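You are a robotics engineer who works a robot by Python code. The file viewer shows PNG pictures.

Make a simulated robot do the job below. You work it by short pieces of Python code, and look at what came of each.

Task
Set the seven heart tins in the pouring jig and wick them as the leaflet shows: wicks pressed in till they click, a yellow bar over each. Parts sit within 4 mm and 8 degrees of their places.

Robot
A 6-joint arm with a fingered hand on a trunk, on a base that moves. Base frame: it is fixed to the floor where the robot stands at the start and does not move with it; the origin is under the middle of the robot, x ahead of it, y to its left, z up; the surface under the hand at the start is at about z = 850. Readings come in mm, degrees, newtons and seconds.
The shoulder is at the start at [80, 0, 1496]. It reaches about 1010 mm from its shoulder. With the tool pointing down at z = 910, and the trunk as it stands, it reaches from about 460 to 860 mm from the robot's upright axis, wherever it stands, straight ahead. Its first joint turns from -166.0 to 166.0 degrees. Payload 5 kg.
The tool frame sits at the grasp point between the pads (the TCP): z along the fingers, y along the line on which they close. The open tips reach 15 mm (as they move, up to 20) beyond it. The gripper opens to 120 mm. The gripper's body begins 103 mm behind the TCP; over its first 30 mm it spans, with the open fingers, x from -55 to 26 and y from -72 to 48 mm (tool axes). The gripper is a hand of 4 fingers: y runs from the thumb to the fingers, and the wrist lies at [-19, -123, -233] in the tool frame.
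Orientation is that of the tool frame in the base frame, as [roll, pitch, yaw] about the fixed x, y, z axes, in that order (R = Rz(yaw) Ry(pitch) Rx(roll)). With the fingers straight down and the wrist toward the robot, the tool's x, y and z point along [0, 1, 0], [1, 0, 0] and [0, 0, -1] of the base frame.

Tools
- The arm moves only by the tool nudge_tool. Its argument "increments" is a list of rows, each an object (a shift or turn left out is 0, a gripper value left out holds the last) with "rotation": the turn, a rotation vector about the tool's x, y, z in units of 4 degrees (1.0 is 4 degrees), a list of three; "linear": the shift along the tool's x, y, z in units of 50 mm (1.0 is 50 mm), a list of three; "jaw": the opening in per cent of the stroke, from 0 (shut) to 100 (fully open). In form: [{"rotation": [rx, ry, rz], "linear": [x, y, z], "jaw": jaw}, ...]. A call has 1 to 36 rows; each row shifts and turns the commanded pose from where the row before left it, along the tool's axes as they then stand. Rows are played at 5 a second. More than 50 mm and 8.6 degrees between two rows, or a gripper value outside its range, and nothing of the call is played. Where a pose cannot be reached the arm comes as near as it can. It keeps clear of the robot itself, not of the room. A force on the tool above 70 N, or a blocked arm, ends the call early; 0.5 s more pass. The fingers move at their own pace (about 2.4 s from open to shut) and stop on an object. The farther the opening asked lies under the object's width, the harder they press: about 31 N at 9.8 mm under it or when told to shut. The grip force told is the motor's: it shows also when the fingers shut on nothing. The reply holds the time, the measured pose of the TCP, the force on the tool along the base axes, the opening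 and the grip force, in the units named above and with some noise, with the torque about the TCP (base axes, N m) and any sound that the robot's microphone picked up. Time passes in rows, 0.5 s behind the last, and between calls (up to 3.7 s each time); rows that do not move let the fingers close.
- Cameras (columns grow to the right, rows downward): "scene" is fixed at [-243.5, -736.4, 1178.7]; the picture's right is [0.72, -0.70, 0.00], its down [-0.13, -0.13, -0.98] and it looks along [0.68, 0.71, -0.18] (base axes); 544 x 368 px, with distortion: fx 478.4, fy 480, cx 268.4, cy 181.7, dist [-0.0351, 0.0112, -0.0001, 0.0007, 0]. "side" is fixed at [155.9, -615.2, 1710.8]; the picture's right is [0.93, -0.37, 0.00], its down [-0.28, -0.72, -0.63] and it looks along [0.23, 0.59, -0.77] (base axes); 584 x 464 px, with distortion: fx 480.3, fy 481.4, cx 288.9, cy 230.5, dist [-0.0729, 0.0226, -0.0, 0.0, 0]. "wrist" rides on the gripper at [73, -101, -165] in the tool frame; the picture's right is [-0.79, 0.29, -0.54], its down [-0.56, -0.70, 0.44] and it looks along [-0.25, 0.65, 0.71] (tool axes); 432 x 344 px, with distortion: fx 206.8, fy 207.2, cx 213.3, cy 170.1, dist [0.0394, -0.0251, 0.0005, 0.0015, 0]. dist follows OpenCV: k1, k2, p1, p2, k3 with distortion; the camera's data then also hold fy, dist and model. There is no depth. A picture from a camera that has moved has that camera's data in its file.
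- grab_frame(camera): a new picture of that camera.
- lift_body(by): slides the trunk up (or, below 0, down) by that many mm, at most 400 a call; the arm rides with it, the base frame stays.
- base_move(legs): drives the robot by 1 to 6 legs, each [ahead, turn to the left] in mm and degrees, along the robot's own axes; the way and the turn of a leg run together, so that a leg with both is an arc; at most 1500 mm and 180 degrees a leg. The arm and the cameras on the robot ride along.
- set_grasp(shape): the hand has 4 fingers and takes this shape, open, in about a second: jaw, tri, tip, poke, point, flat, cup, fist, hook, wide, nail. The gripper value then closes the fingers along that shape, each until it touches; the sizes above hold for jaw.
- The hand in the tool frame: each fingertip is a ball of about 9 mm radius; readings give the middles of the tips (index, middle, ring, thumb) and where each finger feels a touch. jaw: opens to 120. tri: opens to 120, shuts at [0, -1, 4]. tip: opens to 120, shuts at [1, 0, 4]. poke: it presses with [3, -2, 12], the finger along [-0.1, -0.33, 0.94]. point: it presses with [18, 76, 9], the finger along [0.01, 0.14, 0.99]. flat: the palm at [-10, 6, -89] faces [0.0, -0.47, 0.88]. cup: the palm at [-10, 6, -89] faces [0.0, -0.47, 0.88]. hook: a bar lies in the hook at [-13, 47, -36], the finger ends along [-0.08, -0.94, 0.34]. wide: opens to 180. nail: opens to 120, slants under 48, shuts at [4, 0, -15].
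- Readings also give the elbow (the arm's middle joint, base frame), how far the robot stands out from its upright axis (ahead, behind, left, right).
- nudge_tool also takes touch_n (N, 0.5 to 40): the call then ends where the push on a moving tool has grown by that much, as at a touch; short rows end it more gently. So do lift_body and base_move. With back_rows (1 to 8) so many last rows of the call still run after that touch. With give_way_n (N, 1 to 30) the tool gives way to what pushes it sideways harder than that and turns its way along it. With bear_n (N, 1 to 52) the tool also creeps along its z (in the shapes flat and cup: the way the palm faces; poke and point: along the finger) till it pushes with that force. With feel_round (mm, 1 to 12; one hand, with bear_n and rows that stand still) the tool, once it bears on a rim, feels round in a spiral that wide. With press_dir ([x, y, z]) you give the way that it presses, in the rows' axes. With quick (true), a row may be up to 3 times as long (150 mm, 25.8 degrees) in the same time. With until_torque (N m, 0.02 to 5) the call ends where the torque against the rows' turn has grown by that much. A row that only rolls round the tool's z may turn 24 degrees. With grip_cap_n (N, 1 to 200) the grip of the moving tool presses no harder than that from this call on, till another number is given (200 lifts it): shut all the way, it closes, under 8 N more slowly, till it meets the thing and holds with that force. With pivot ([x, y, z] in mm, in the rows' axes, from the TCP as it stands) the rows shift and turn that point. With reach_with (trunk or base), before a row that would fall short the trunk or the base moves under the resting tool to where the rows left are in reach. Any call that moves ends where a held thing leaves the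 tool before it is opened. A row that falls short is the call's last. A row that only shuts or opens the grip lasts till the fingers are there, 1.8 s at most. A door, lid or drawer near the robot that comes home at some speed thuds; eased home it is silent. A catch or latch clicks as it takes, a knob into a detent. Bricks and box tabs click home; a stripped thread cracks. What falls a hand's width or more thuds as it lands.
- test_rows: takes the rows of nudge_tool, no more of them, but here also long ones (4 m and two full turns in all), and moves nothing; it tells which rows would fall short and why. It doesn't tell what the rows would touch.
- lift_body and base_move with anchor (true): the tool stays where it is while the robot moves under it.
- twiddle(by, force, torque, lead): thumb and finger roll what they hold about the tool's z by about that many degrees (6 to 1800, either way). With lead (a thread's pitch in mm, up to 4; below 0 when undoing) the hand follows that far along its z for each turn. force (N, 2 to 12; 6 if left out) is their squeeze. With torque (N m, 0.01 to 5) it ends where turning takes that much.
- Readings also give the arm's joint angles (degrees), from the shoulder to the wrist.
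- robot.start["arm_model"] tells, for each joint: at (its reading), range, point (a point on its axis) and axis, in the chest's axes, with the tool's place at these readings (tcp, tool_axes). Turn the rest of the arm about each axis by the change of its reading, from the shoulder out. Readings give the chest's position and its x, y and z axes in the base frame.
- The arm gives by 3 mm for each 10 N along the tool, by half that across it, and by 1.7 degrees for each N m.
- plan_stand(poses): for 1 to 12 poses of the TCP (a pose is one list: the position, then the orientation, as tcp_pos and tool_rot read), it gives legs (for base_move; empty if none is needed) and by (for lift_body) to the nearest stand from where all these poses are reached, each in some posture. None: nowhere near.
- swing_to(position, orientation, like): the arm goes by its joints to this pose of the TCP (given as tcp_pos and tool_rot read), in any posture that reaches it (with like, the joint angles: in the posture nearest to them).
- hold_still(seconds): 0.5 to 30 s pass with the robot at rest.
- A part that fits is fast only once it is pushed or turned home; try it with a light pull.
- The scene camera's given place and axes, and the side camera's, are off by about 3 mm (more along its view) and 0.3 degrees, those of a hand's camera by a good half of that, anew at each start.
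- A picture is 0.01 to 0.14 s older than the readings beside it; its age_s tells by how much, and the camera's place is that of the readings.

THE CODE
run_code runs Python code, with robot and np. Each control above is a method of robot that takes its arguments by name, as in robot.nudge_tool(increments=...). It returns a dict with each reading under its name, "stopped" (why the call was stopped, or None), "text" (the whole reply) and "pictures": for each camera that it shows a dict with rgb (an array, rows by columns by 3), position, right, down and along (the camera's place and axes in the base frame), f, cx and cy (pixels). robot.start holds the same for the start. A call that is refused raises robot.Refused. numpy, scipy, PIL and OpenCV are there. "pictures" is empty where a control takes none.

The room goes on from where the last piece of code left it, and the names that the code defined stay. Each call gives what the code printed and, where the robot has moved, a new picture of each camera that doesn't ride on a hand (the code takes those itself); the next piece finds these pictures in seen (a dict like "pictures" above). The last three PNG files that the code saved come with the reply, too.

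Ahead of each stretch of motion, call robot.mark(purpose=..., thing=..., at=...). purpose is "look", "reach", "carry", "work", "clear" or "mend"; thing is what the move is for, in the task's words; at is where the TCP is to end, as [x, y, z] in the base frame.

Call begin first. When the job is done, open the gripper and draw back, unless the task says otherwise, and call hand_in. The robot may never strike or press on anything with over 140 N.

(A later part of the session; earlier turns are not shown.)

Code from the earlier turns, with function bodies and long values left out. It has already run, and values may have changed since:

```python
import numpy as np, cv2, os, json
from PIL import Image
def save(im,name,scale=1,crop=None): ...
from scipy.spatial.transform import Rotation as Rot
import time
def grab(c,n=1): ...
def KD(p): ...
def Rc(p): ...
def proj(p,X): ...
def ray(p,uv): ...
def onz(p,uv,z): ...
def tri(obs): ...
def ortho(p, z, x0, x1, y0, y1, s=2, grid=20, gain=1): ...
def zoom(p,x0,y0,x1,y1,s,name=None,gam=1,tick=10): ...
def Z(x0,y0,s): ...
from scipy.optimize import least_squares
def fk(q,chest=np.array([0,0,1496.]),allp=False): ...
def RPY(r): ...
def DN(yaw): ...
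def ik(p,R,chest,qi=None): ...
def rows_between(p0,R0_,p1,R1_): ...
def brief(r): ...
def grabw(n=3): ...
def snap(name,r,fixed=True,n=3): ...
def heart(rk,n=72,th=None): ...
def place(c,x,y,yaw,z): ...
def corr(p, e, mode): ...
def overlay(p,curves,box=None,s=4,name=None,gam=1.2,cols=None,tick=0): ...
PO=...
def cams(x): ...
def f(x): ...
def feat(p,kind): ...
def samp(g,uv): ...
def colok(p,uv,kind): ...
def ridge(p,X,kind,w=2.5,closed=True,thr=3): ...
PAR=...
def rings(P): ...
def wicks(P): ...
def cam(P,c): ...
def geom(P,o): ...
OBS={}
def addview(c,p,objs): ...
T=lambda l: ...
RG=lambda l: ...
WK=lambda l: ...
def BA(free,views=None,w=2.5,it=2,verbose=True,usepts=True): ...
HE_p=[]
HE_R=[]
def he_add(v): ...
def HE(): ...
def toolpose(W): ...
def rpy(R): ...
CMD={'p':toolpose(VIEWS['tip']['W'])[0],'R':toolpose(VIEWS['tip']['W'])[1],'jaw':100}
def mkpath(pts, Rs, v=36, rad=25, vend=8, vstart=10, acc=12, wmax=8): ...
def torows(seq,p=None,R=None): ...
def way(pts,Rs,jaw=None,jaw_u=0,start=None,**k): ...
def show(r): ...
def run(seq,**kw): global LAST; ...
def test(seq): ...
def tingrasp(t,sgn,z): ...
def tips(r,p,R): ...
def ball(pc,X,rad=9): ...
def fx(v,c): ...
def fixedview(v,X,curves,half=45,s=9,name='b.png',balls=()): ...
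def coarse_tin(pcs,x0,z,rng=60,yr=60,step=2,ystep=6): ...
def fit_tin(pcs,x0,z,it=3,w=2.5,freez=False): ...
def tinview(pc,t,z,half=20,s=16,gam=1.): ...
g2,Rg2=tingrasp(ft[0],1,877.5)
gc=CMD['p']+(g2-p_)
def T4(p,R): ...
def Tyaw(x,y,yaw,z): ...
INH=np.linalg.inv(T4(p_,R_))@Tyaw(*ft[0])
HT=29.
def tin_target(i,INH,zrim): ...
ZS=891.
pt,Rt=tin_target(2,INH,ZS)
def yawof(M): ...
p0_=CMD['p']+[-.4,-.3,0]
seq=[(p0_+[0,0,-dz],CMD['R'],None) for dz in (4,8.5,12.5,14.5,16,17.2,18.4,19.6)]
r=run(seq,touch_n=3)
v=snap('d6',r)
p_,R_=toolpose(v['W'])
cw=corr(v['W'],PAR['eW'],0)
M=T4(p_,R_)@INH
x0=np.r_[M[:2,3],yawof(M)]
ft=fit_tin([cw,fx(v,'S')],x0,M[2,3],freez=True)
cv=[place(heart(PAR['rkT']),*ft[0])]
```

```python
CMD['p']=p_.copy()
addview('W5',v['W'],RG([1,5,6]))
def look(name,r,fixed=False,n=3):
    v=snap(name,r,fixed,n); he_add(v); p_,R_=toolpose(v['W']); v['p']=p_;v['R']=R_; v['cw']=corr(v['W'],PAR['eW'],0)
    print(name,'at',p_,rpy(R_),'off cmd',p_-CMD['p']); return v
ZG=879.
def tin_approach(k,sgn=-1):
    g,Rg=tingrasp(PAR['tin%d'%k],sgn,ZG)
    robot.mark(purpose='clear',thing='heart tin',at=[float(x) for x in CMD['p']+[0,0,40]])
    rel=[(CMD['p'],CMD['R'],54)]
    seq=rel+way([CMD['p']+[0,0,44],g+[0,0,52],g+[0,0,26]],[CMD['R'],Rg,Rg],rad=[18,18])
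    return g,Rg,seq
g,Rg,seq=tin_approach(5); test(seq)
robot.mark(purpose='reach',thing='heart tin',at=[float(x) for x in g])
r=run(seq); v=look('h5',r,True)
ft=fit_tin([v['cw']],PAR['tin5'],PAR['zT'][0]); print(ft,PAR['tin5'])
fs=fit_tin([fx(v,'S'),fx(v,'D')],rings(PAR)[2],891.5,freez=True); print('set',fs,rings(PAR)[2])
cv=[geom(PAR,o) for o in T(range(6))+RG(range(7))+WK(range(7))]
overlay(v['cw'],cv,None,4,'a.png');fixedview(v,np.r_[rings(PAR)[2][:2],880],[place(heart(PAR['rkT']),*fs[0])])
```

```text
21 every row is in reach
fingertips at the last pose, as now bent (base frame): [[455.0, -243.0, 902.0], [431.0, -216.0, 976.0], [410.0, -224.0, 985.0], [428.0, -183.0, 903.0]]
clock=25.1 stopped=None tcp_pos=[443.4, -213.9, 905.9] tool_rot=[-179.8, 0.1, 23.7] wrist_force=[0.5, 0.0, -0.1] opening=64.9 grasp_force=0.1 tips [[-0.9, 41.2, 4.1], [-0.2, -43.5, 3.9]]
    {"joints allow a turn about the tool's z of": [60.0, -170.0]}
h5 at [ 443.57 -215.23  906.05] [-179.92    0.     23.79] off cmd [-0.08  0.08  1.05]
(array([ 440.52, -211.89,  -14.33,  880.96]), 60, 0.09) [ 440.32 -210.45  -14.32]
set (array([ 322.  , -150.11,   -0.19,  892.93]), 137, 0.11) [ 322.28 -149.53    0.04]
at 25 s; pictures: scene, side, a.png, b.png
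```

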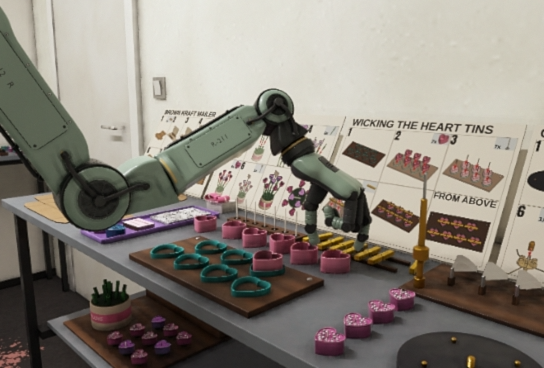

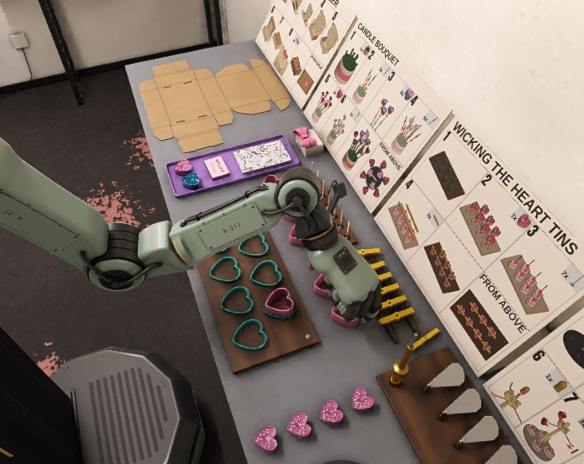

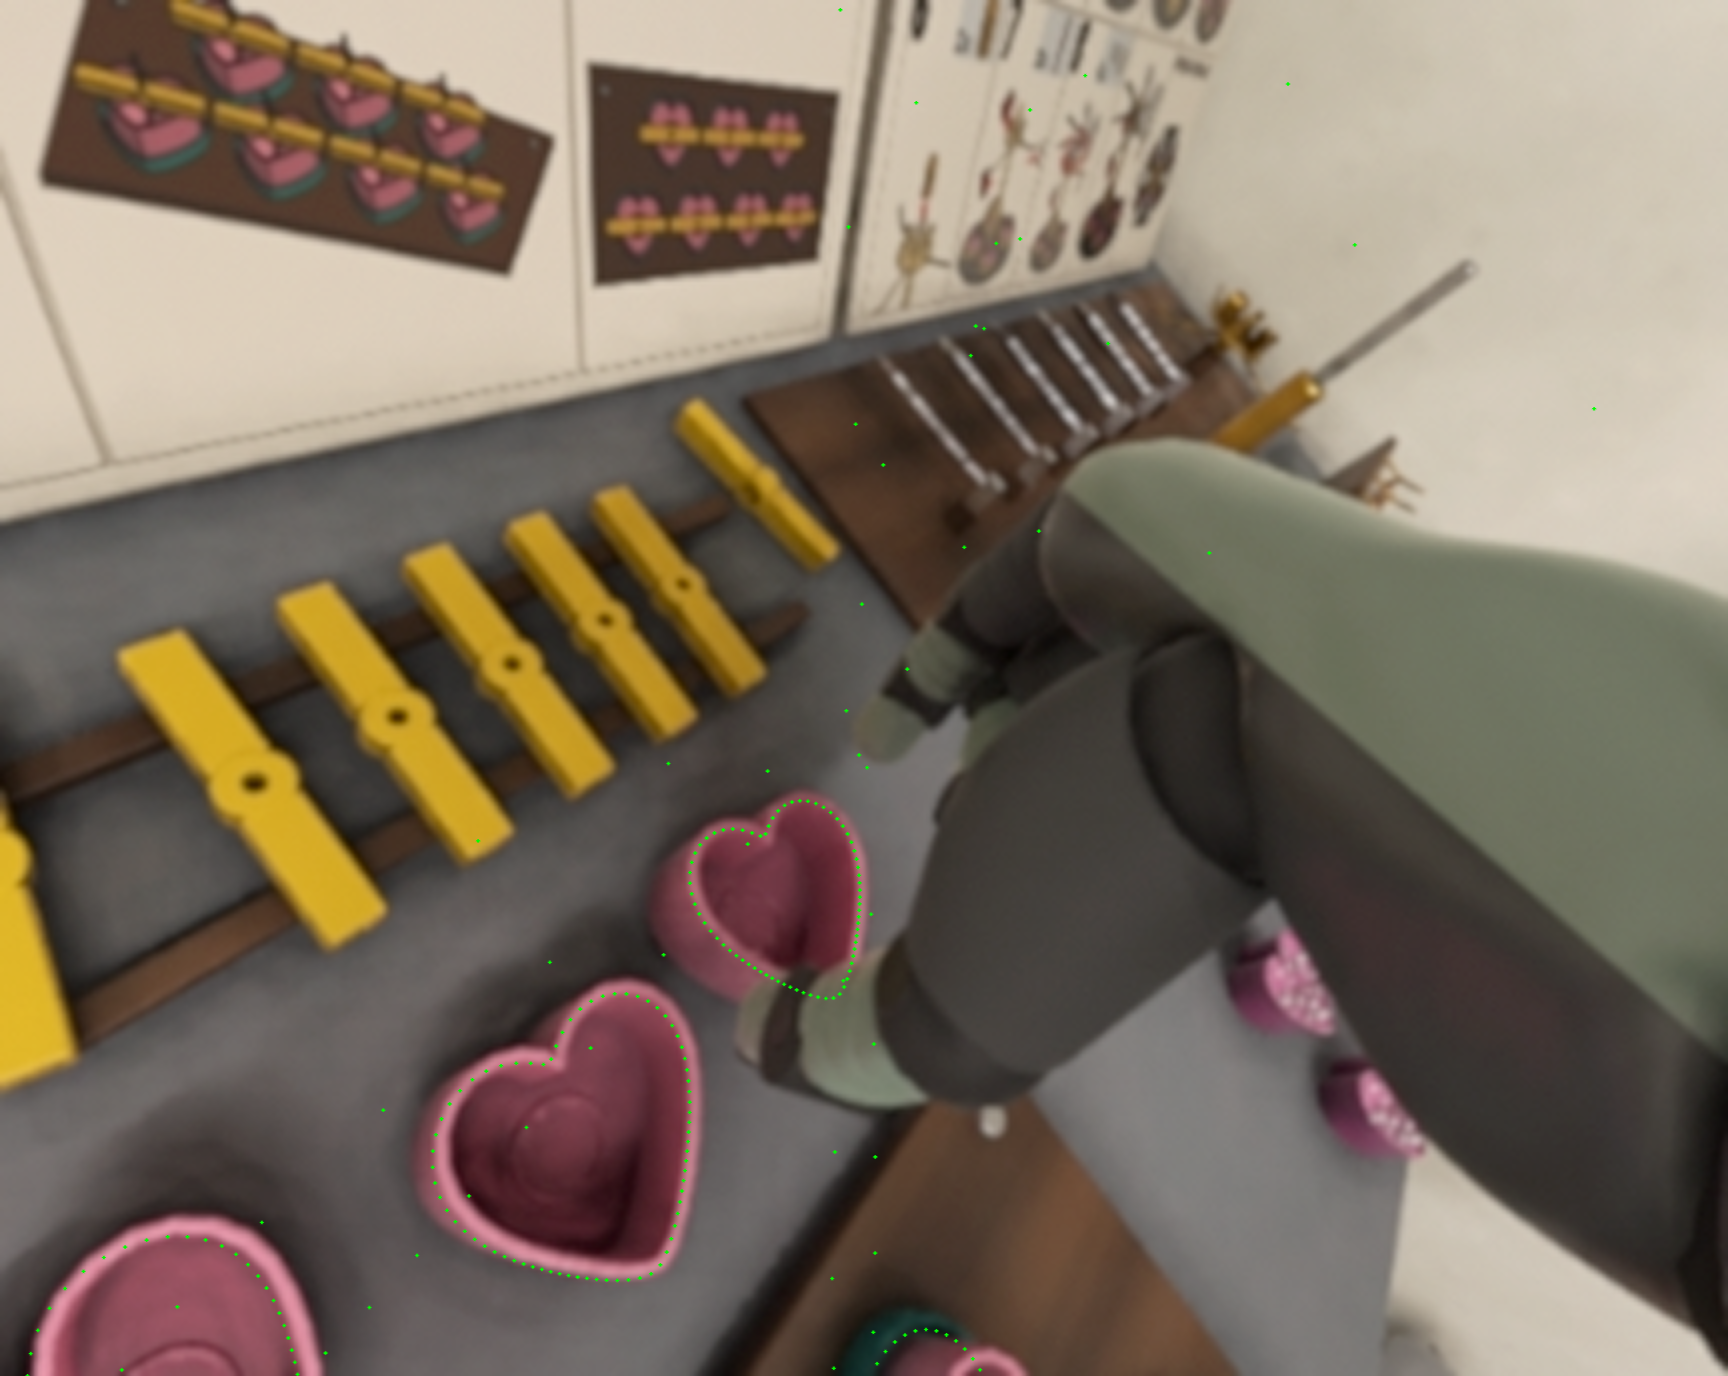

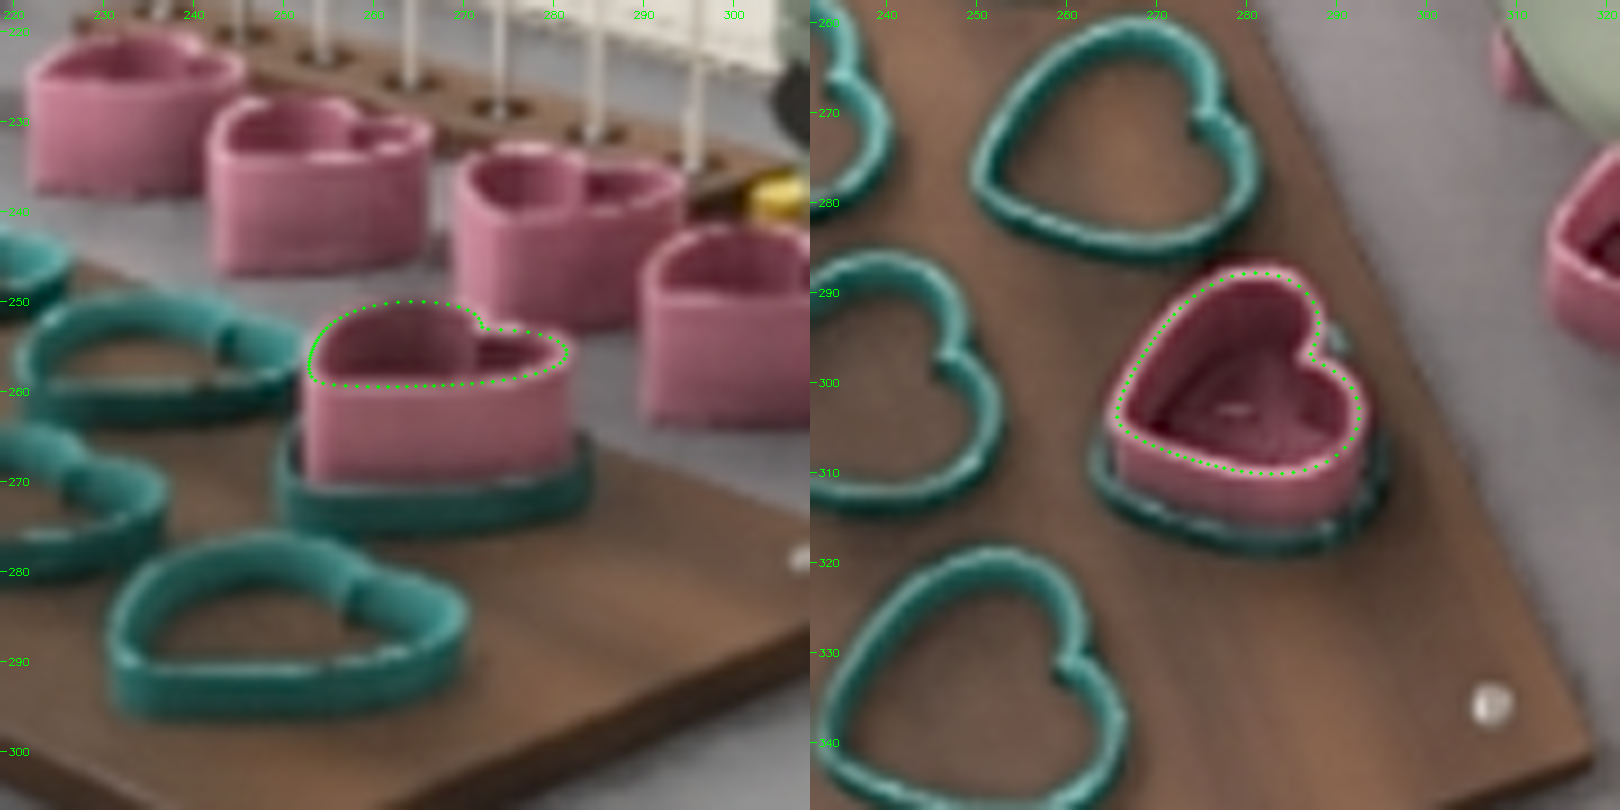

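```python
addview('W6',v['W'],T([3,4,5]))
z4=Z(0,0,4)
PO['screwR']['W6']=z4(993,1121); PO['post']['W6']=z4(1470,269); PO['b4']['W6']=z4(512,664)
PO['screwR']['W4']=Z(40,60,5)(960,1198);PO['screwL']['W4']=Z(40,60,5)(660,58); PO['screwR']['W5']=Z(120,120,5)(606,893)
PAR['set2']=fs[0][:3].copy(); PAR['zS']=np.array([892.9])
addview('S3',v['S'],[('set',2)]); addview('D3',v['D'],[('set',2)])
del OBS['S2']
t=time.time(); sd=BA(list(PAR),w=3,it=2); print(time.time()-t)
for k in PAR: 
    if not k.startswith('p_'): print(k,PAR[k],sd.get(k))
zoom(v['W'],140,85,220,185,14,'a.png',gam=1.3)
Image.fromarray(np.hstack([tinview(cam(PAR,'W6'),PAR['tin4'],z_) for z_ in (856,)]+[tinview(cam(PAR,'W6'),PAR['tin5'],856)])).save('b.png')
Image.fromarray(ortho(cam(PAR,'W6'),867,480,625,-350,-70,6,grid=10)).save('c.png')
```

```text
W1 670 med abs 0.08 | W2 613 med abs 0.07 | D 1045 med abs 0.09 | S 517 med abs 0.14 | W3 623 med abs 0.07 | W4 596 med abs 0.07 | W5 211 med abs 0.11 | W6 153 med abs 0.12 | S3 64 med abs 0.25 | D3 72 med abs 0.06 | 
126.53735685348511
eW [-1.47  0.97 -3.12 -0.07  0.02  0.04] [0.81 0.68 1.01 0.06 0.08 0.06]
eD [ 2.93 -0.06 -1.88  0.02  0.06 -0.33] [1.6  1.59 1.56 0.09 0.09 0.08]
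eS [ 2.58 -0.53  1.81 -0.09  0.14  0.07] [1.58 1.77 1.9  0.1  0.09 0.11]
rkT [18.98 21.88 25.79 29.26 30.26 28.52 24.63 20.97 20.14 22.1  24.36 25.47] [0.79 0.64 0.64 0.55 0.37 0.16 0.23 0.33 0.36 0.43 0.51 0.57]
rkR [25.63 28.45 31.51 34.35 35.23 33.7  30.01 26.04 25.1  27.34 29.57 30.5 ] [0.79 0.79 0.79 0.69 0.47 0.19 0.24 0.41 0.48 0.58 0.68 0.73]
zT [881.15] [1.41]
zR [873.21] [1.38]
jig [321.25  13.53   0.09  82.    76.85] [0.85 0.43 0.08 0.12 0.15]
wk [529.12 169.61   0.1   34.02] [0.86 0.68 0.26 0.1 ]
tin0 [424.01 169.33  28.53] [0.76 0.64 0.92]
tin1 [440.99  80.8  -12.28] [0.74 0.52 0.92]
tin2 [431.41   4.     5.44] [0.69 0.44 0.85]
tin3 [444.87 -68.    18.87] [0.64 0.46 1.01]
tin4 [ 431.61 -140.11   -7.89] [0.63 0.37 0.65]
tin5 [ 439.67 -211.31  -14.31] [0.62 0.38 0.79]
tin6 [ 398.14 -309.1    -8.25] [0.66 0.44 1.07]
v_W0 [ 0.09  0.13 -0.04 -0.03  0.02 -0.02] [0.36 0.36 0.37 0.06 0.06 0.06]
v_W1 [ 0.24  0.24 -0.21 -0.06  0.01 -0.03] [0.33 0.33 0.32 0.05 0.05 0.05]
v_W2 [-0.1  -0.36  0.22  0.09 -0.01  0.01] [0.3  0.31 0.28 0.05 0.05 0.05]
v_W3 [-0.33  0.33  0.07 -0.04 -0.05 -0.03] [0.32 0.32 0.32 0.05 0.06 0.05]
tin7 [ 348.89 -287.96  -21.54] [0.62 0.44 0.89]
v_W4 [ 0.11  0.37  0.16 -0.04  0.04  0.04] [0.29 0.28 0.28 0.05 0.05 0.05]
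v_W5 [-0.13 -0.57 -0.05  0.07 -0.    0.03] [0.29 0.28 0.3  0.06 0.06 0.06]
v_W6 [-0.01 -0.05 -0.28  0.01  0.    0.01] [0.35 0.36 0.35 0.07 0.06 0.06]
set2 [ 321.13 -151.     -0.16] [0.76 0.64 1.71]
zS [893.1] [1.45]
at 25 s; pictures: a.png, b.png, c.png
```

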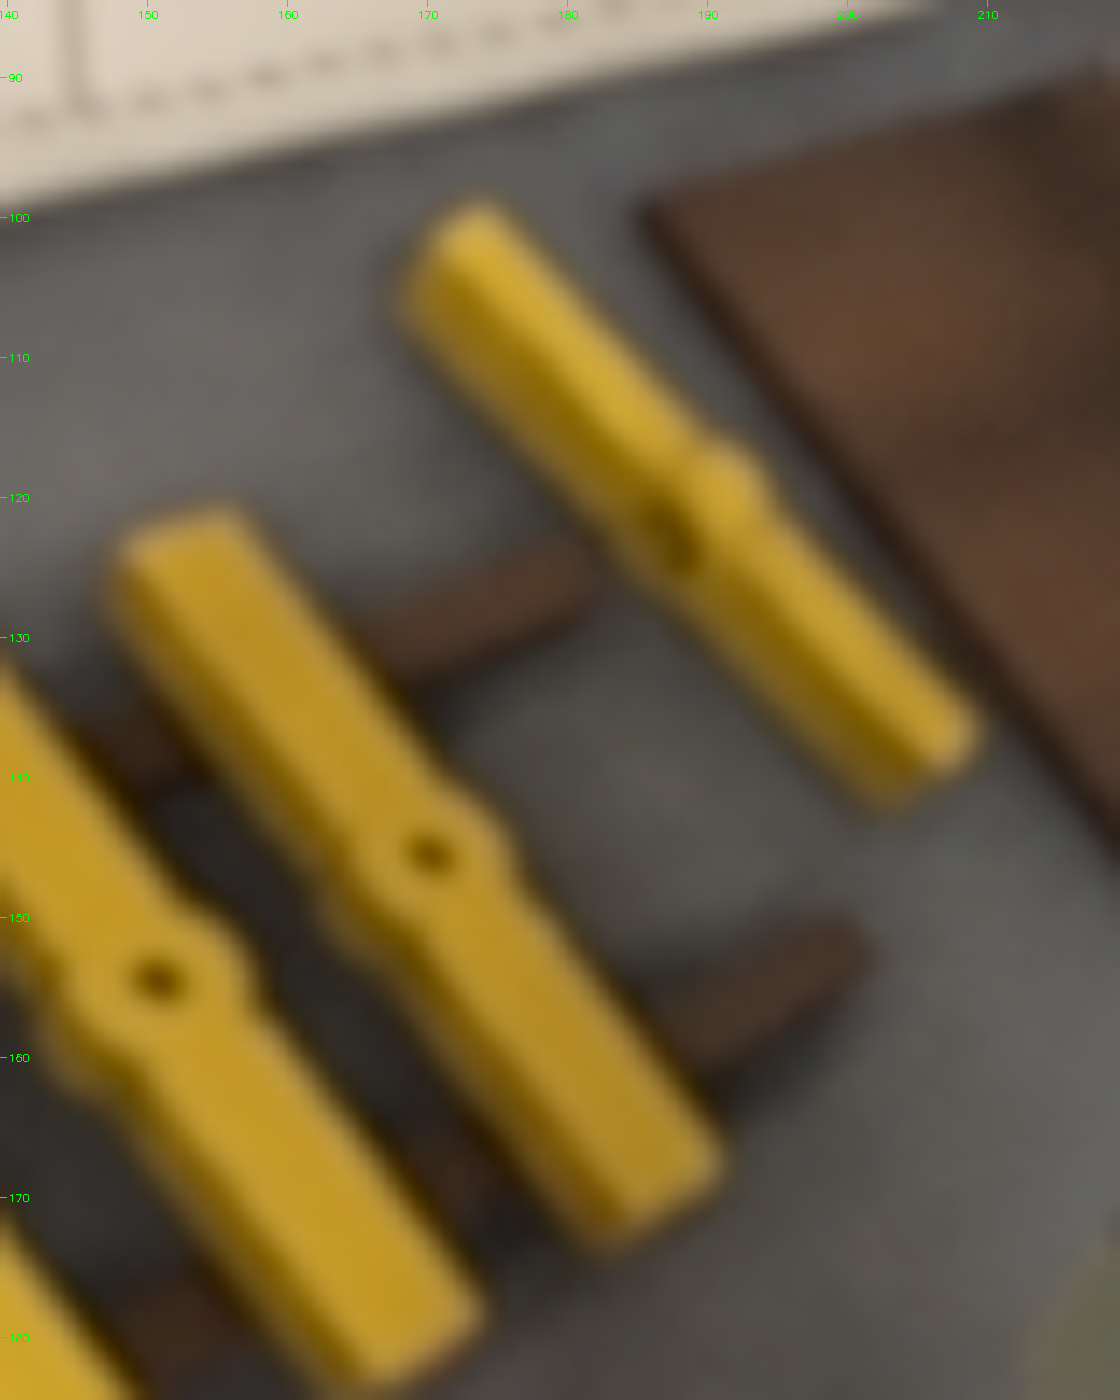

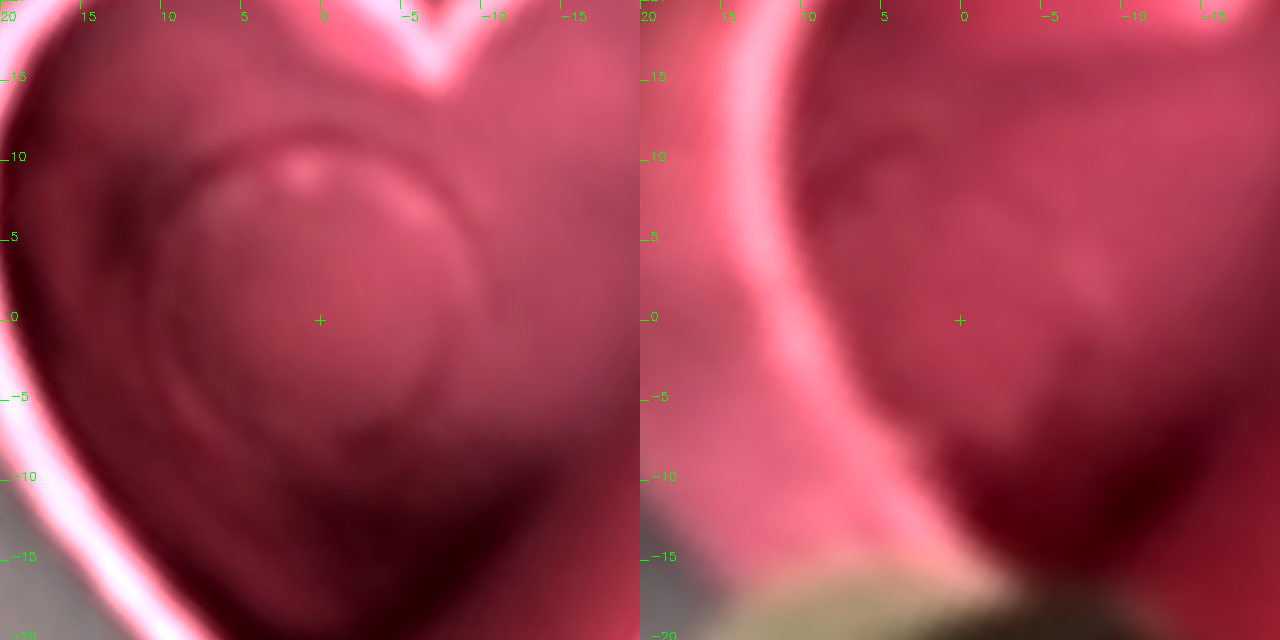

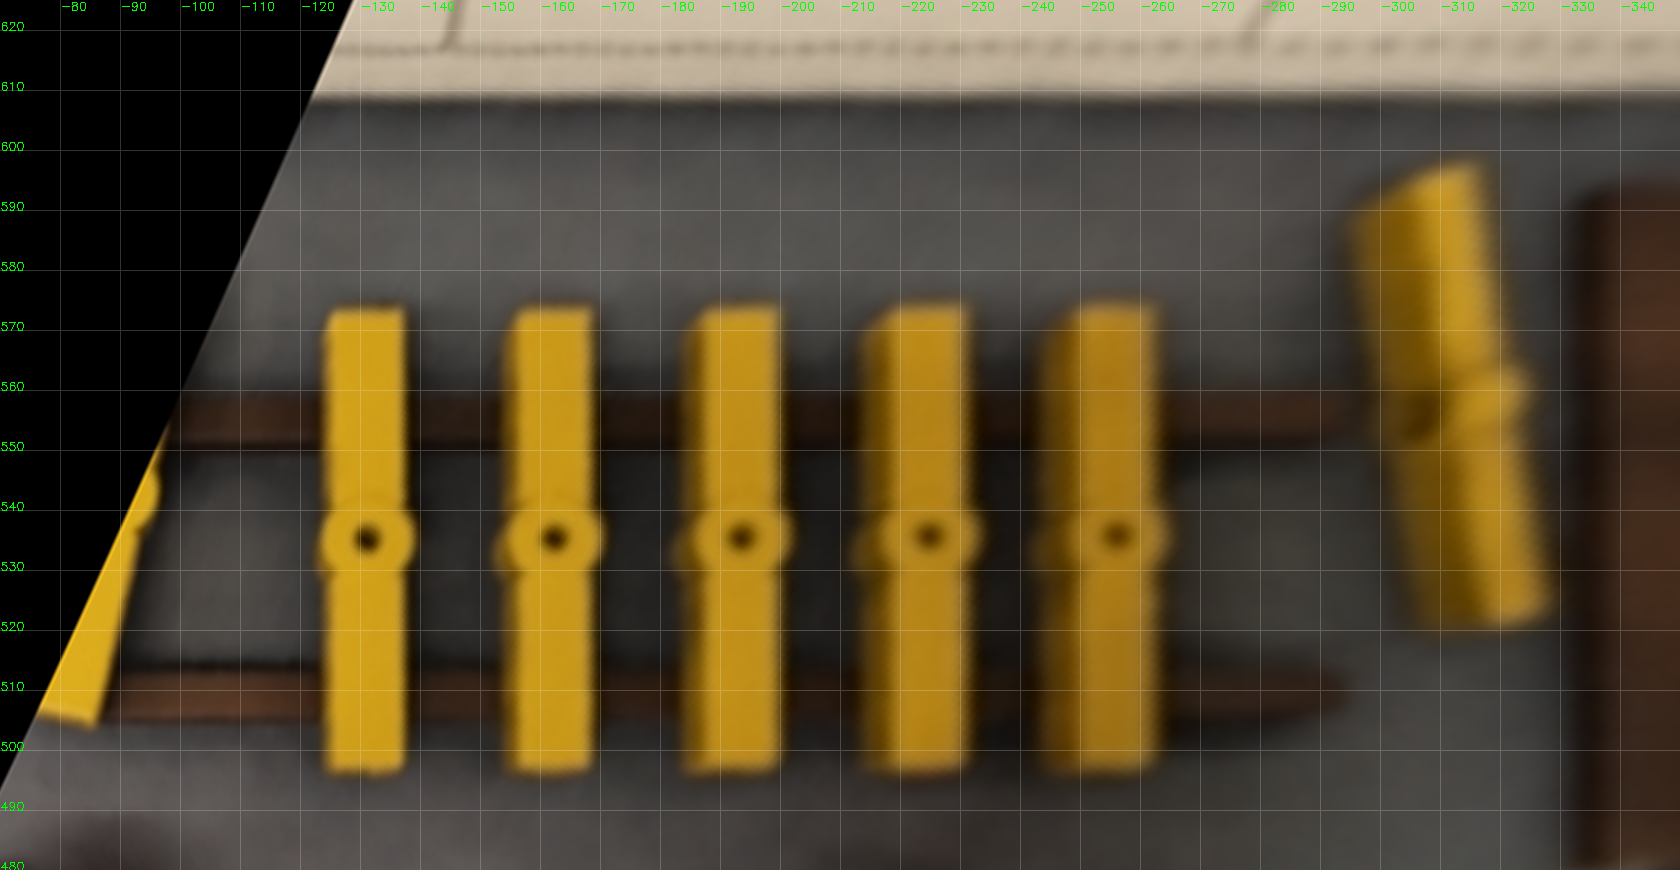

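```python
ZS=893.1
def fit_rings(pc,idx,w=2.5):
    # shift (dx,dy) of the ring lattice as this picture sees it
    x=np.zeros(2); h=heart(PAR['rkR']); R_=rings(PAR)
    G=lambda x,i:place(h,R_[i,0]+x[0],R_[i,1]+x[1],R_[i,2],PAR['zR'][0])
    for _ in range(2):
        det=[(i,)+ridge(pc,G(x,i),'teal',w) for i in idx if ((G(x,i)-pc['position'])@pc['along']).min()>40]
        f=lambda y:np.concatenate([((proj(pc,G(y,i))-o)*n).sum(1)[ok] for i,o,n,ok in det]+[y*.3])
        s=least_squares(f,x,loss='cauchy',f_scale=.3);x=s.x;w=1.5
    return x,len(s.fun)
def tin_grip(k,v,sgn=-1):
    global INH
    cw=corr(v['W'],PAR['eW'],0); ft=fit_tin([cw],PAR['tin%d'%k],PAR['zT'][0]); print('tin',k,ft,PAR['tin%d'%k])
    assert ft[1]>40 and ft[2]<.2 and np.linalg.norm(ft[0][:2]-PAR['tin%d'%k][:2])<2.5
    t=(ft[0][:3]+PAR['tin%d'%k])/2; g,Rg=tingrasp(t,sgn,ZG); 
    off=v['p']-CMD['p']; gc=g-off*[.5,.5,.7]
    seq=way([gc],[Rg],v=20,vend=6)+[(gc,Rg,0)]
    r=run(seq,grip_cap_n=8); assert r['stopped'] is None
    v=look('c%d'%k,r); ft=fit_tin([v['cw']],t,PAR['zT'][0]); print('held',ft)
    INH=np.linalg.inv(T4(v['p'],v['R']))@Tyaw(*ft[0]); print(INH[:3,3]); return v
def tin_carry(k,i,zc,free):
    pt,Rt=tin_target(i,INH,ZS)
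    robot.mark(purpose='carry',thing='heart tin',at=[float(x) for x in pt])
    a_=CMD['p'].copy();a_[2]=zc; b_=pt.copy(); b_[2]=zc
    seq=way([a_,b_,pt+[0,0,18]],[CMD['R'],Rt,Rt],rad=[16,12])
    tr=robot.test_rows(increments=torows(seq))['text']; assert tr.startswith('every'),tr
    r=run(seq); assert r['stopped'] is None
    v=look('p%d'%k,r,True); M=T4(v['p'],v['R'])@INH; x0=np.r_[M[:2,3],yawof(M)]
    ft=fit_tin([v['cw']],x0,M[2,3]); dr=fit_rings(v['cw'],free)
    print('pred',x0,'fit',ft,'ring',rings(PAR)[i],'ring shift',dr)
    v['ft']=ft[0]; v['dr']=dr[0]; v['i']=i
    cv=[place(heart(PAR['rkT']),*ft[0]),place(heart(PAR['rkT']+1.3),*ft[0][:3],ft[0][3]-HT)]
    overlay(v['cw'],cv+[geom(PAR,('ring',i))],(100,110,320,344),4,'a.png'); fixedview(v,M[:3,3],cv,half=35,s=9)
    return v
v=tin_grip(5,v)
v=tin_carry(5,6,933,[5,6])
```

```text
tin 5 (array([ 439.73, -211.28,  -14.28,  881.15]), 60, 0.06) [ 439.67 -211.31  -14.31]
clock=27.6 stopped=None tcp_pos=[441.8, -216.3, 879.2] tool_rot=[-179.8, 0.1, 23.7] wrist_force=[0.2, 0.4, 0.7] opening=47.8 grasp_force=8.2 tips [[0.1, 31.4, 5.3], [0.1, -35.1, 3.0]]
    {'touch': [[0.2, 25.6, 5.3], None, None, [-1.8, -27.9, 2.6]], "joints allow a turn about the tool's z of": [90.0, -160.0]}
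c5 at [ 443.44 -216.14  879.61] [-179.96   -0.     23.7 ] off cmd [0.36 0.07 1.34]
held (array([ 440.  , -211.3 ,  -14.11,  881.15]), 38, 0.15)
[-1.21 -5.81 -1.54]
clock=30.0 stopped=None tcp_pos=[245.9, -193.2, 913.9] tool_rot=[-179.8, 0.0, 38.0] wrist_force=[0.0, 0.4, 0.0] opening=47.1 grasp_force=8.3 tips [[0.1, 31.4, 5.3], [0.1, -34.8, 4.2]]
    {'touch': [[-0.1, 24.9, 5.1], None, None, [-1.5, -28.5, 3.1]], "joints allow a turn about the tool's z of": [40.0, -90.0]}
p5 at [ 248.03 -193.63  913.07] [-179.79   -0.07   37.87] off cmd [-1.19  1.8   3.51]
pred [ 243.52 -189.79    0.07] fit (array([ 243.62, -189.79,    0.53,  914.63]), 42, 0.12) ring [ 244.71 -191.59    0.09] ring shift (array([1.  , 0.78]), 100)
at 30 s; pictures: scene, side, a.png, b.png
```

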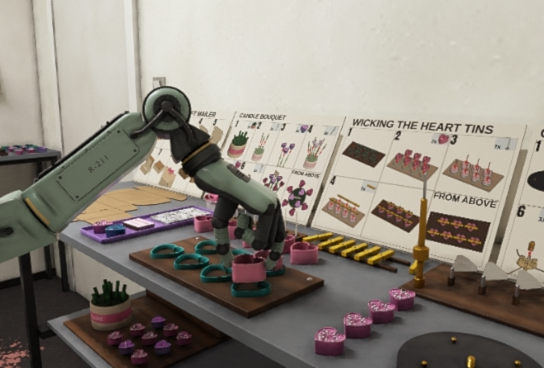

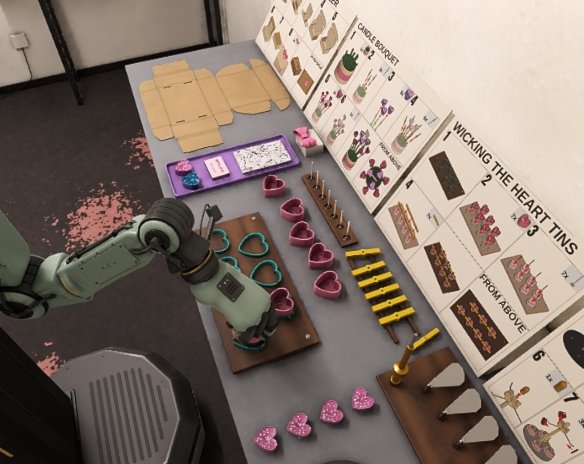

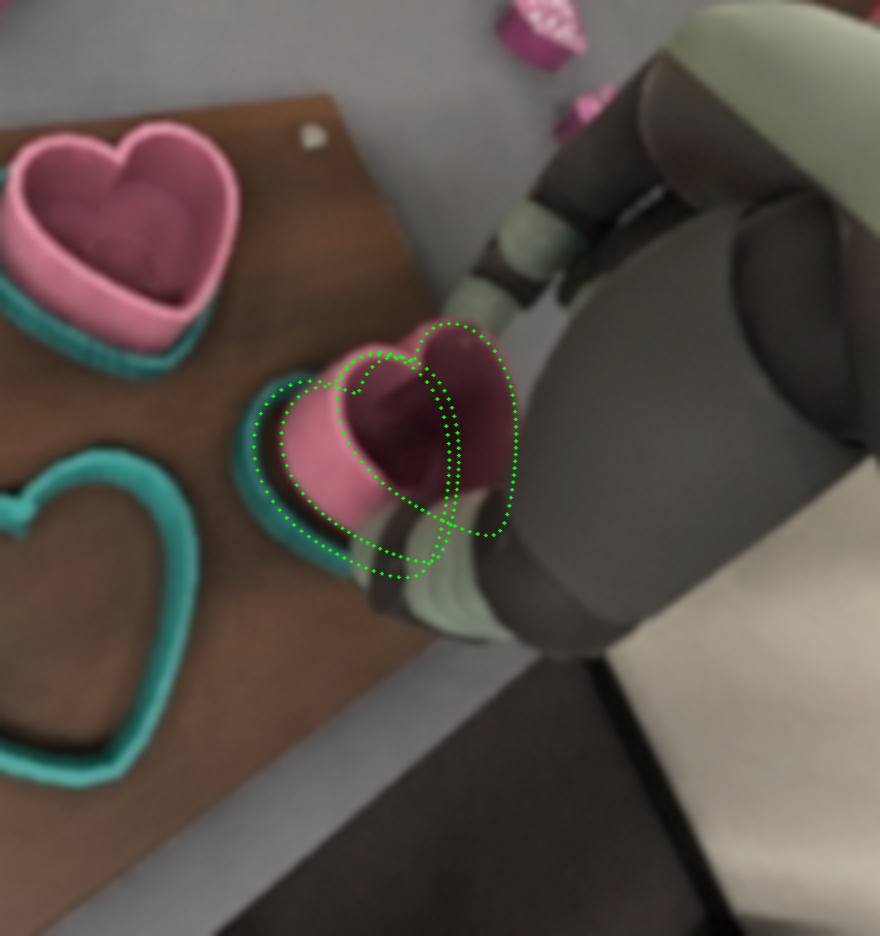

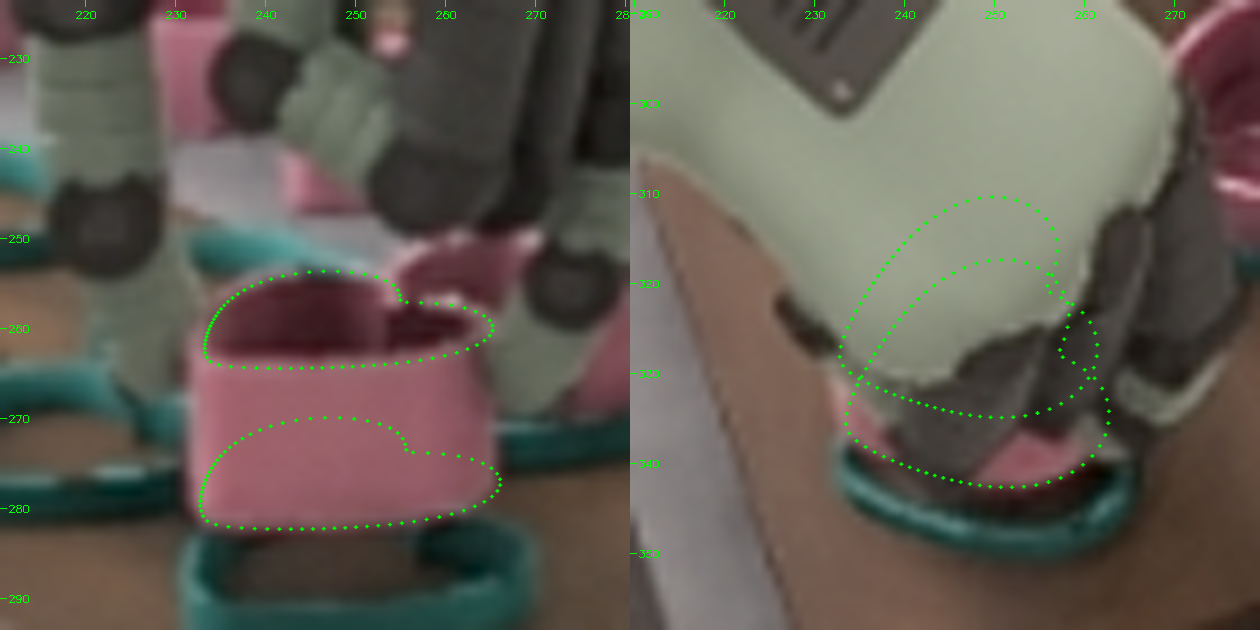

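```python
print(LAST['joint angles'],LAST['trunk travel left (down, up)'],LAST['chest position'])
def tin_recheck(k,i,free):
    v=look('q%d'%k,LAST,True); HE_p.pop();HE_R.pop(); M=T4(v['p'],v['R'])@INH; x0=np.r_[M[:2,3],yawof(M)]
    ft=fit_tin([v['cw']],x0,M[2,3]); dr=fit_rings(v['cw'],free)
    print('pred',x0,'fit',ft,'ring',rings(PAR)[i],'ring shift',dr,'scene',fit_tin([fx(v,'S')],x0,M[2,3],freez=True))
    v['ft']=ft[0]; v['dr']=dr[0]; v['i']=i; return v
v=tin_recheck(5,6,[5,6])
```

```text
[20.6, -3.7, 0.0, 129.9, -18.2, -93.5, 24.9] [-665.0, 175.0] [-211.9, -1.4, 1386.3]
q5 at [ 247.91 -193.61  913.12] [-179.8    -0.07   37.88] off cmd [-1.32  1.82  3.56]
pred [ 243.39 -189.77    0.08] fit (array([ 243.63, -189.76,    0.59,  914.68]), 41, 0.09) ring [ 244.71 -191.59    0.09] ring shift (array([1.03, 0.75]), 100) scene (array([ 235.31, -197.68,    2.16,  918.9 ]), 49, 0.08)
at 30 s; pictures: none, as the robot has not moved
```

```python
def tin_down(v):
    i=v['i']; tgt=rings(PAR)[i]; dxy=tgt[:2]+v['dr']*.8-v['ft'][:2]; dyaw=tgt[2]-v['ft'][2]; dz=v['ft'][3]-ZS
    print('corr',dxy,dyaw,dz); assert np.linalg.norm(dxy)<5 and abs(dyaw)<4
    Rn=Rot.from_euler('z',dyaw*.7,degrees=True).as_matrix()@CMD['R']; p0_=CMD['p']+np.r_[dxy,0]
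    n=int(np.ceil((dz-3)/4.9)); zs=list(np.linspace(0,dz-3,n+1)[1:])+[dz-1.5,dz-.3,dz+.9,dz+2.1,dz+3.3]
    seq=[(p0_+[0,0,-z],Rn,None) for z in zs]; off=v['p']-CMD['p']
    r=run(seq,touch_n=3)
    w_=look('d',r); HE_p.pop();HE_R.pop(); M=T4(w_['p'],w_['R'])@INH; print('rim at',M[:3,3])
    if r['stopped']: CMD['p'][2]=w_['p'][2]-off[2]
    return M[2,3]
def tin_next(k,zc=930,sgn=-1):
    g,Rg=tingrasp(PAR['tin%d'%k],sgn,ZG); a_=CMD['p'].copy();a_[2]=zc; b_=g.copy();b_[2]=zc
    robot.mark(purpose='clear',thing='heart tin',at=[float(x) for x in a_])
    r=run([(CMD['p'],CMD['R'],54)])
    robot.mark(purpose='reach',thing='heart tin',at=[float(x) for x in g])
    seq=way([a_,b_,g+[0,0,25]],[CMD['R'],Rg,Rg],rad=[18,18])
    r=run(seq); assert r['stopped'] is None
    return look('h%d'%k,r,True)
def check_set(v,i):
    fs=fit_tin([fx(v,'S'),fx(v,'D')],rings(PAR)[i],ZS,freez=True); print('set',i,fs,rings(PAR)[i]); PAR['set%d'%i]=fs[0][:3].copy()
zr=tin_down(v); assert abs(zr-ZS)<2.5
v=tin_next(4); check_set(v,6)
overlay(v['cw'],[geom(PAR,o) for o in T([2,3,4])],None,3,'a.png');
```

```text
corr [ 1.9  -1.23] -0.5013205923621181 21.580655511030955
clock=31.6 stopped=stopped in row 5: the force on the tool changed by as much as was asked; the commanded pose now lies on the row's line, as far along as the tool got tcp_pos=[249.3, -197.0, 894.9] tool_rot=[-179.8, 0.1, 37.5] wrist_force=[-0.9, 0.2, -0.2] opening=47.3 grasp_force=8.4 tips [[0.1, 31.4, 5.3], [0.6, -36.7, 3.2]]
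    {'touch': [[0.2, 25.3, 5.3], None, None, [-0.9, -27.9, 4.4]], "joints allow a turn about the tool's z of": [50.0, -100.0], 'stopped in row 5': "the force on the tool changed by as much as was asked; the commanded pose now lies on the row's line, as far along as the tool got"}
d at [ 250.26 -196.72  896.08] [-179.84    0.01   37.44] off cmd [-0.87 -0.06 11.4 ]
rim at [ 245.77 -192.84  897.63]
Traceback (most recent call last):
  File "code25", line 22, in <module>
    zr=tin_down(v); assert abs(zr-ZS)<2.5
                           ^^^^^^^^^^^^^^
AssertionError
at 32 s; pictures: scene, side
```

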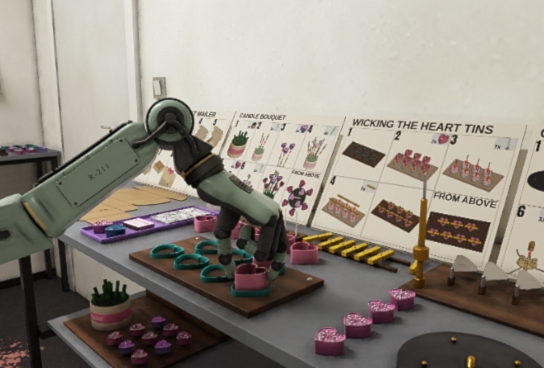

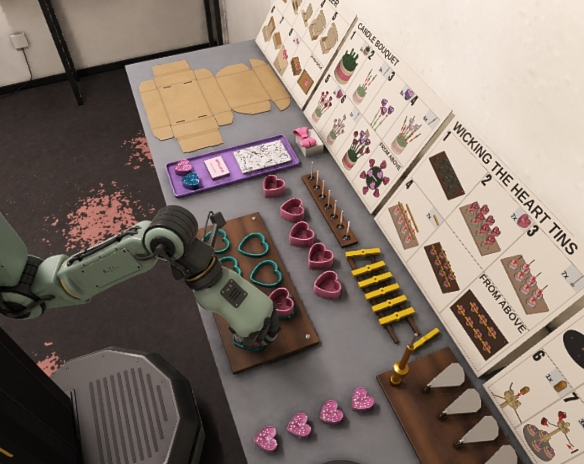

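```python
v=tin_recheck(5,6,[5,6]); ft=v['ft']
cv=[place(heart(PAR['rkT']),*ft),place(heart(PAR['rkT']+1.3),*ft[:3],ft[3]-HT)]
overlay(v['cw'],cv[:1]+[geom(PAR,('ring',6))],(130,160,260,290),8,'a.png'); fixedview(v,np.r_[ft[:2],885],cv[:1],half=30,s=13)
print(LAST['text'])
```

```text
q5 at [ 250.26 -196.72  896.08] [-179.84    0.01   37.44] off cmd [-0.87 -0.06  3.56]
pred [ 245.77 -192.84   -0.36] fit (array([ 245.84, -192.53,    0.18,  897.63]), 42, 0.12) ring [ 244.71 -191.59    0.09] ring shift (array([ 0.2 , -0.11]), 89) scene (array([ 246.36, -190.21,    0.97,  897.25]), 63, 0.1)
clock: 31.6
tcp_pos: [249.3, -197.0, 894.9]
tool_rot: [-179.8, 0.1, 37.5]
wrist_force: [-0.9, 0.2, -0.2]
ft_torque: [-0.02, -0.03, 0.01]
opening: 47.3
grasp_force: 8.4
shape: tip
fingertips: [[0.1, 31.4, 5.3], [-11.2, -3.5, -68.4], [-33.2, -5.1, -78.3], [0.6, -36.7, 3.2]]
touch: [[0.2, 25.3, 5.3], -, -, [-0.9, -27.9, 4.4]]
joint angles: [20.7, -4.4, 0.0, 127.4, -18.4, -90.5, 26.3]
elbow: [-125.3, -4.6, 975.9]
joints allow a turn about the tool's z of: [50.0, -100.0]
trunk travel left (down, up): [-665.0, 175.0]
robot x, y, heading: [-211.7, 0.4, -0.1]
stands out: [513.0, 296.0, 338.0, 338.0]
chest position: [-211.7, -1.3, 1386.3]
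chest axes: [[1.0, -0.0013, 0.0], [0.0013, 1.0, 0.0], [0.0, 0.0, 1.0]]
stopped in row 5: the force on the tool changed by as much as was asked; the commanded pose now lies on the row's line, as far along as the tool got
at 32 s; pictures: a.png, b.png
```

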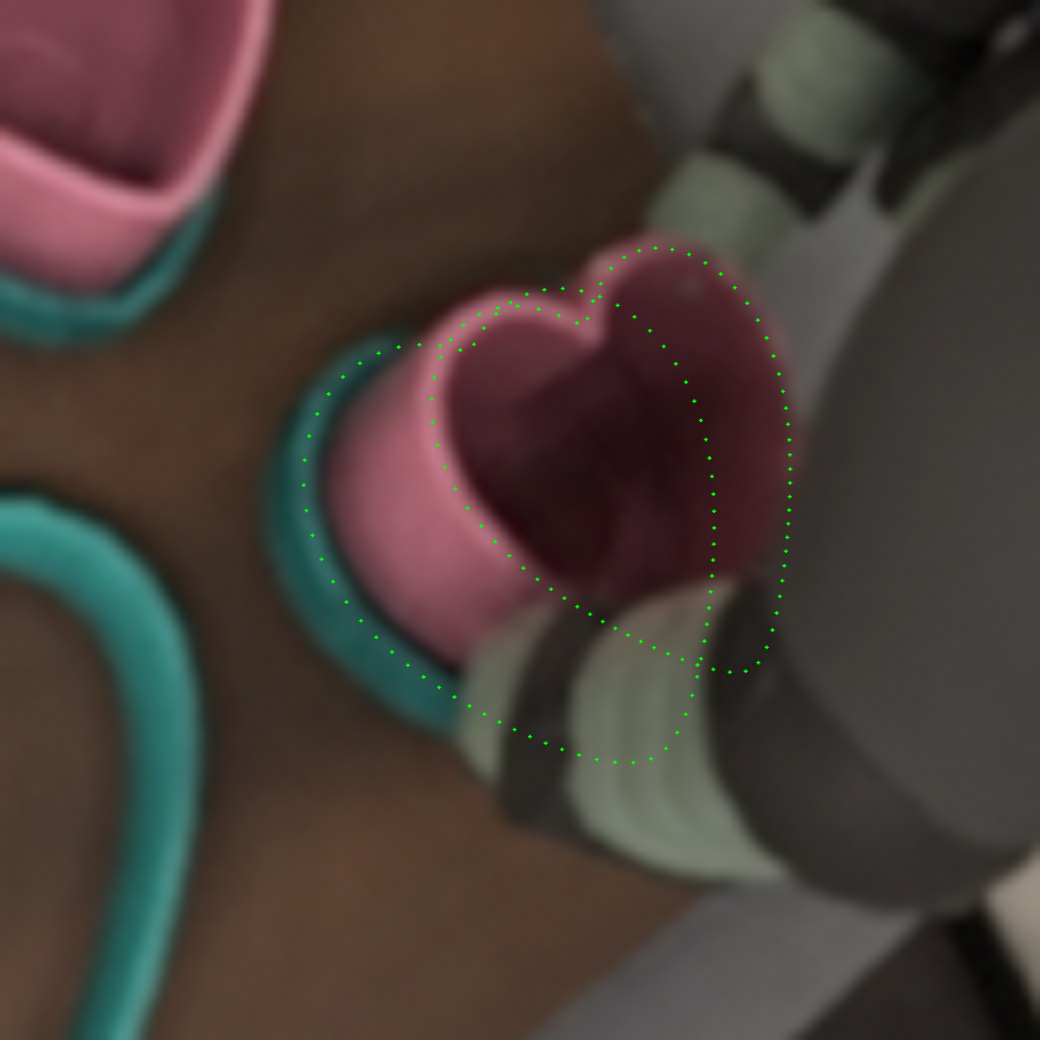

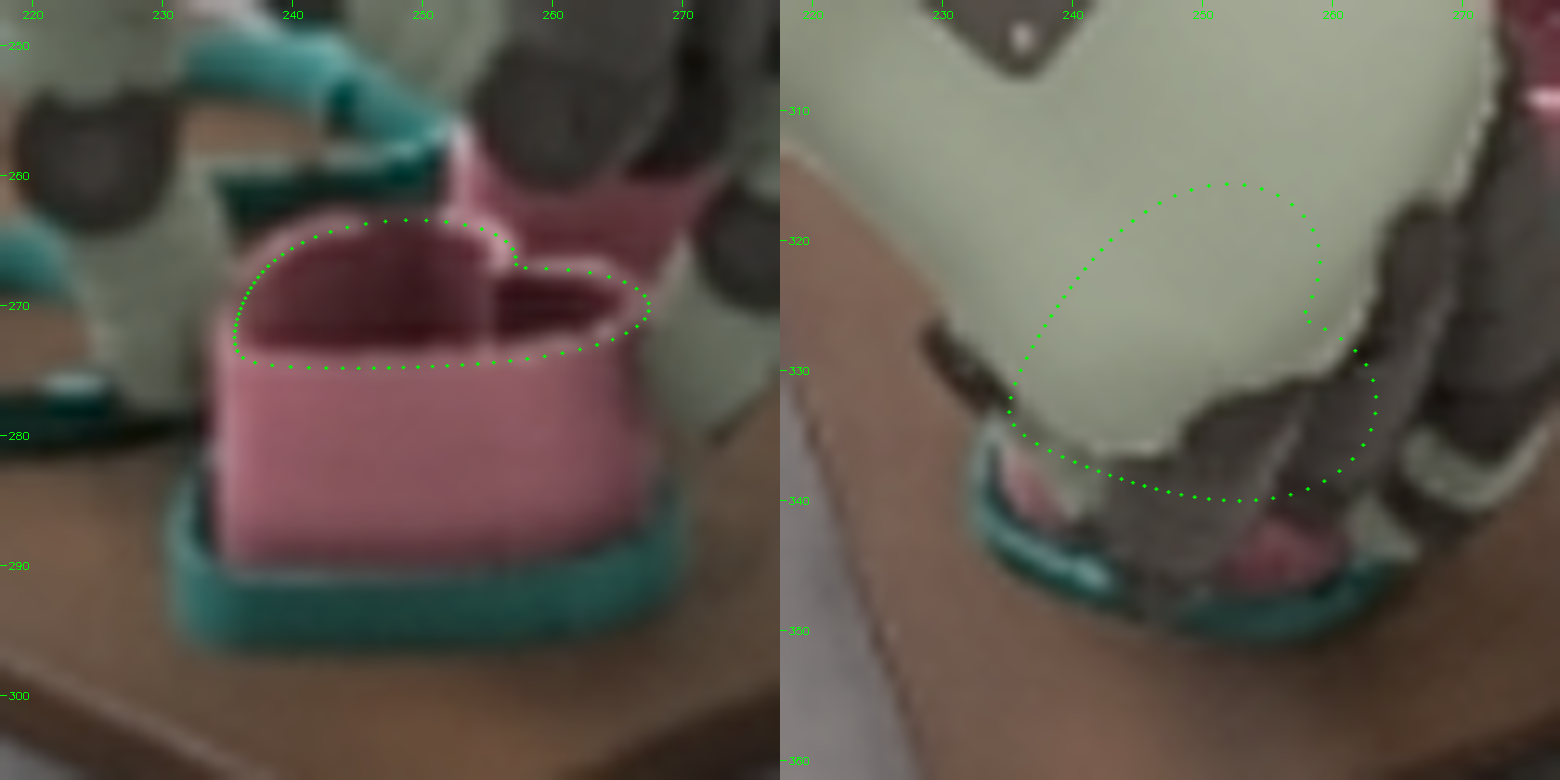

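```python
p0_=CMD['p']+[-.9,1.1,0]
r=run([(p0_+[0,0,-z],CMD['R'],None) for z in (.8,2.3,3.8,5,6.2,7.4)],touch_n=4)
w_=look('d',r); M=T4(w_['p'],w_['R'])@INH; print('rim at',M[:3,3])
if r['stopped']: CMD['p'][2]=w_['p'][2]-1.5
assert abs(M[2,3]-ZS)<2
v=tin_next(4); check_set(v,6)
overlay(v['cw'],[geom(PAR,o) for o in T([2,3,4])],None,3,'a.png');
```

```text
clock=33.6 stopped=stopped in row 6: the force on the tool changed by as much as was asked; the commanded pose now lies on the row's line, as far along as the tool got tcp_pos=[249.8, -194.5, 890.6] tool_rot=[-179.8, 0.1, 37.5] wrist_force=[0.4, 0.5, 1.1] opening=45.6 grasp_force=7.9 tips [[-0.5, 32.0, 4.9], [0.9, -34.4, 4.4]]
    {'touch': [[0.1, 26.1, 4.8], None, None, [0.0, -28.1, 3.8]], "joints allow a turn about the tool's z of": [50.0, -100.0], 'stopped in row 6': "the force on the tool changed by as much as was asked; the commanded pose now lies on the row's line, as far along as the tool got"}
d at [ 249.35 -195.73  890.91] [-179.86    0.04   37.37] off cmd [-0.88 -0.17  5.8 ]
rim at [ 244.86 -191.85  892.46]
clock=35.1 stopped=None tcp_pos=[249.9, -194.7, 890.2] tool_rot=[-179.8, 0.1, 37.5] wrist_force=[0.2, 0.6, 0.1] opening=65.0 grasp_force=0.1 tips [[0.0, 41.7, 5.0], [-0.2, -43.0, 3.8]]
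    {'mean force': [0.21, 0.11, 0.65], "joints allow a turn about the tool's z of": [50.0, -100.0]}
clock=37.6 stopped=None tcp_pos=[433.8, -144.8, 903.3] tool_rot=[-179.9, 0.4, 30.1] wrist_force=[0.8, -0.6, 0.2] opening=65.1 grasp_force=0.0 tips [[0.0, 41.7, 5.0], [-0.2, -43.0, 3.8]]
    {"joints allow a turn about the tool's z of": [50.0, -150.0]}
h4 at [ 433.81 -143.67  902.73] [-179.87    0.42   30.13] off cmd [-1.66  0.91 -1.27]
set 6 (array([ 245.23, -191.07,   -0.39,  892.73]), 142, 0.1) [ 244.71 -191.59    0.09]
at 38 s; pictures: scene, side, a.png
```

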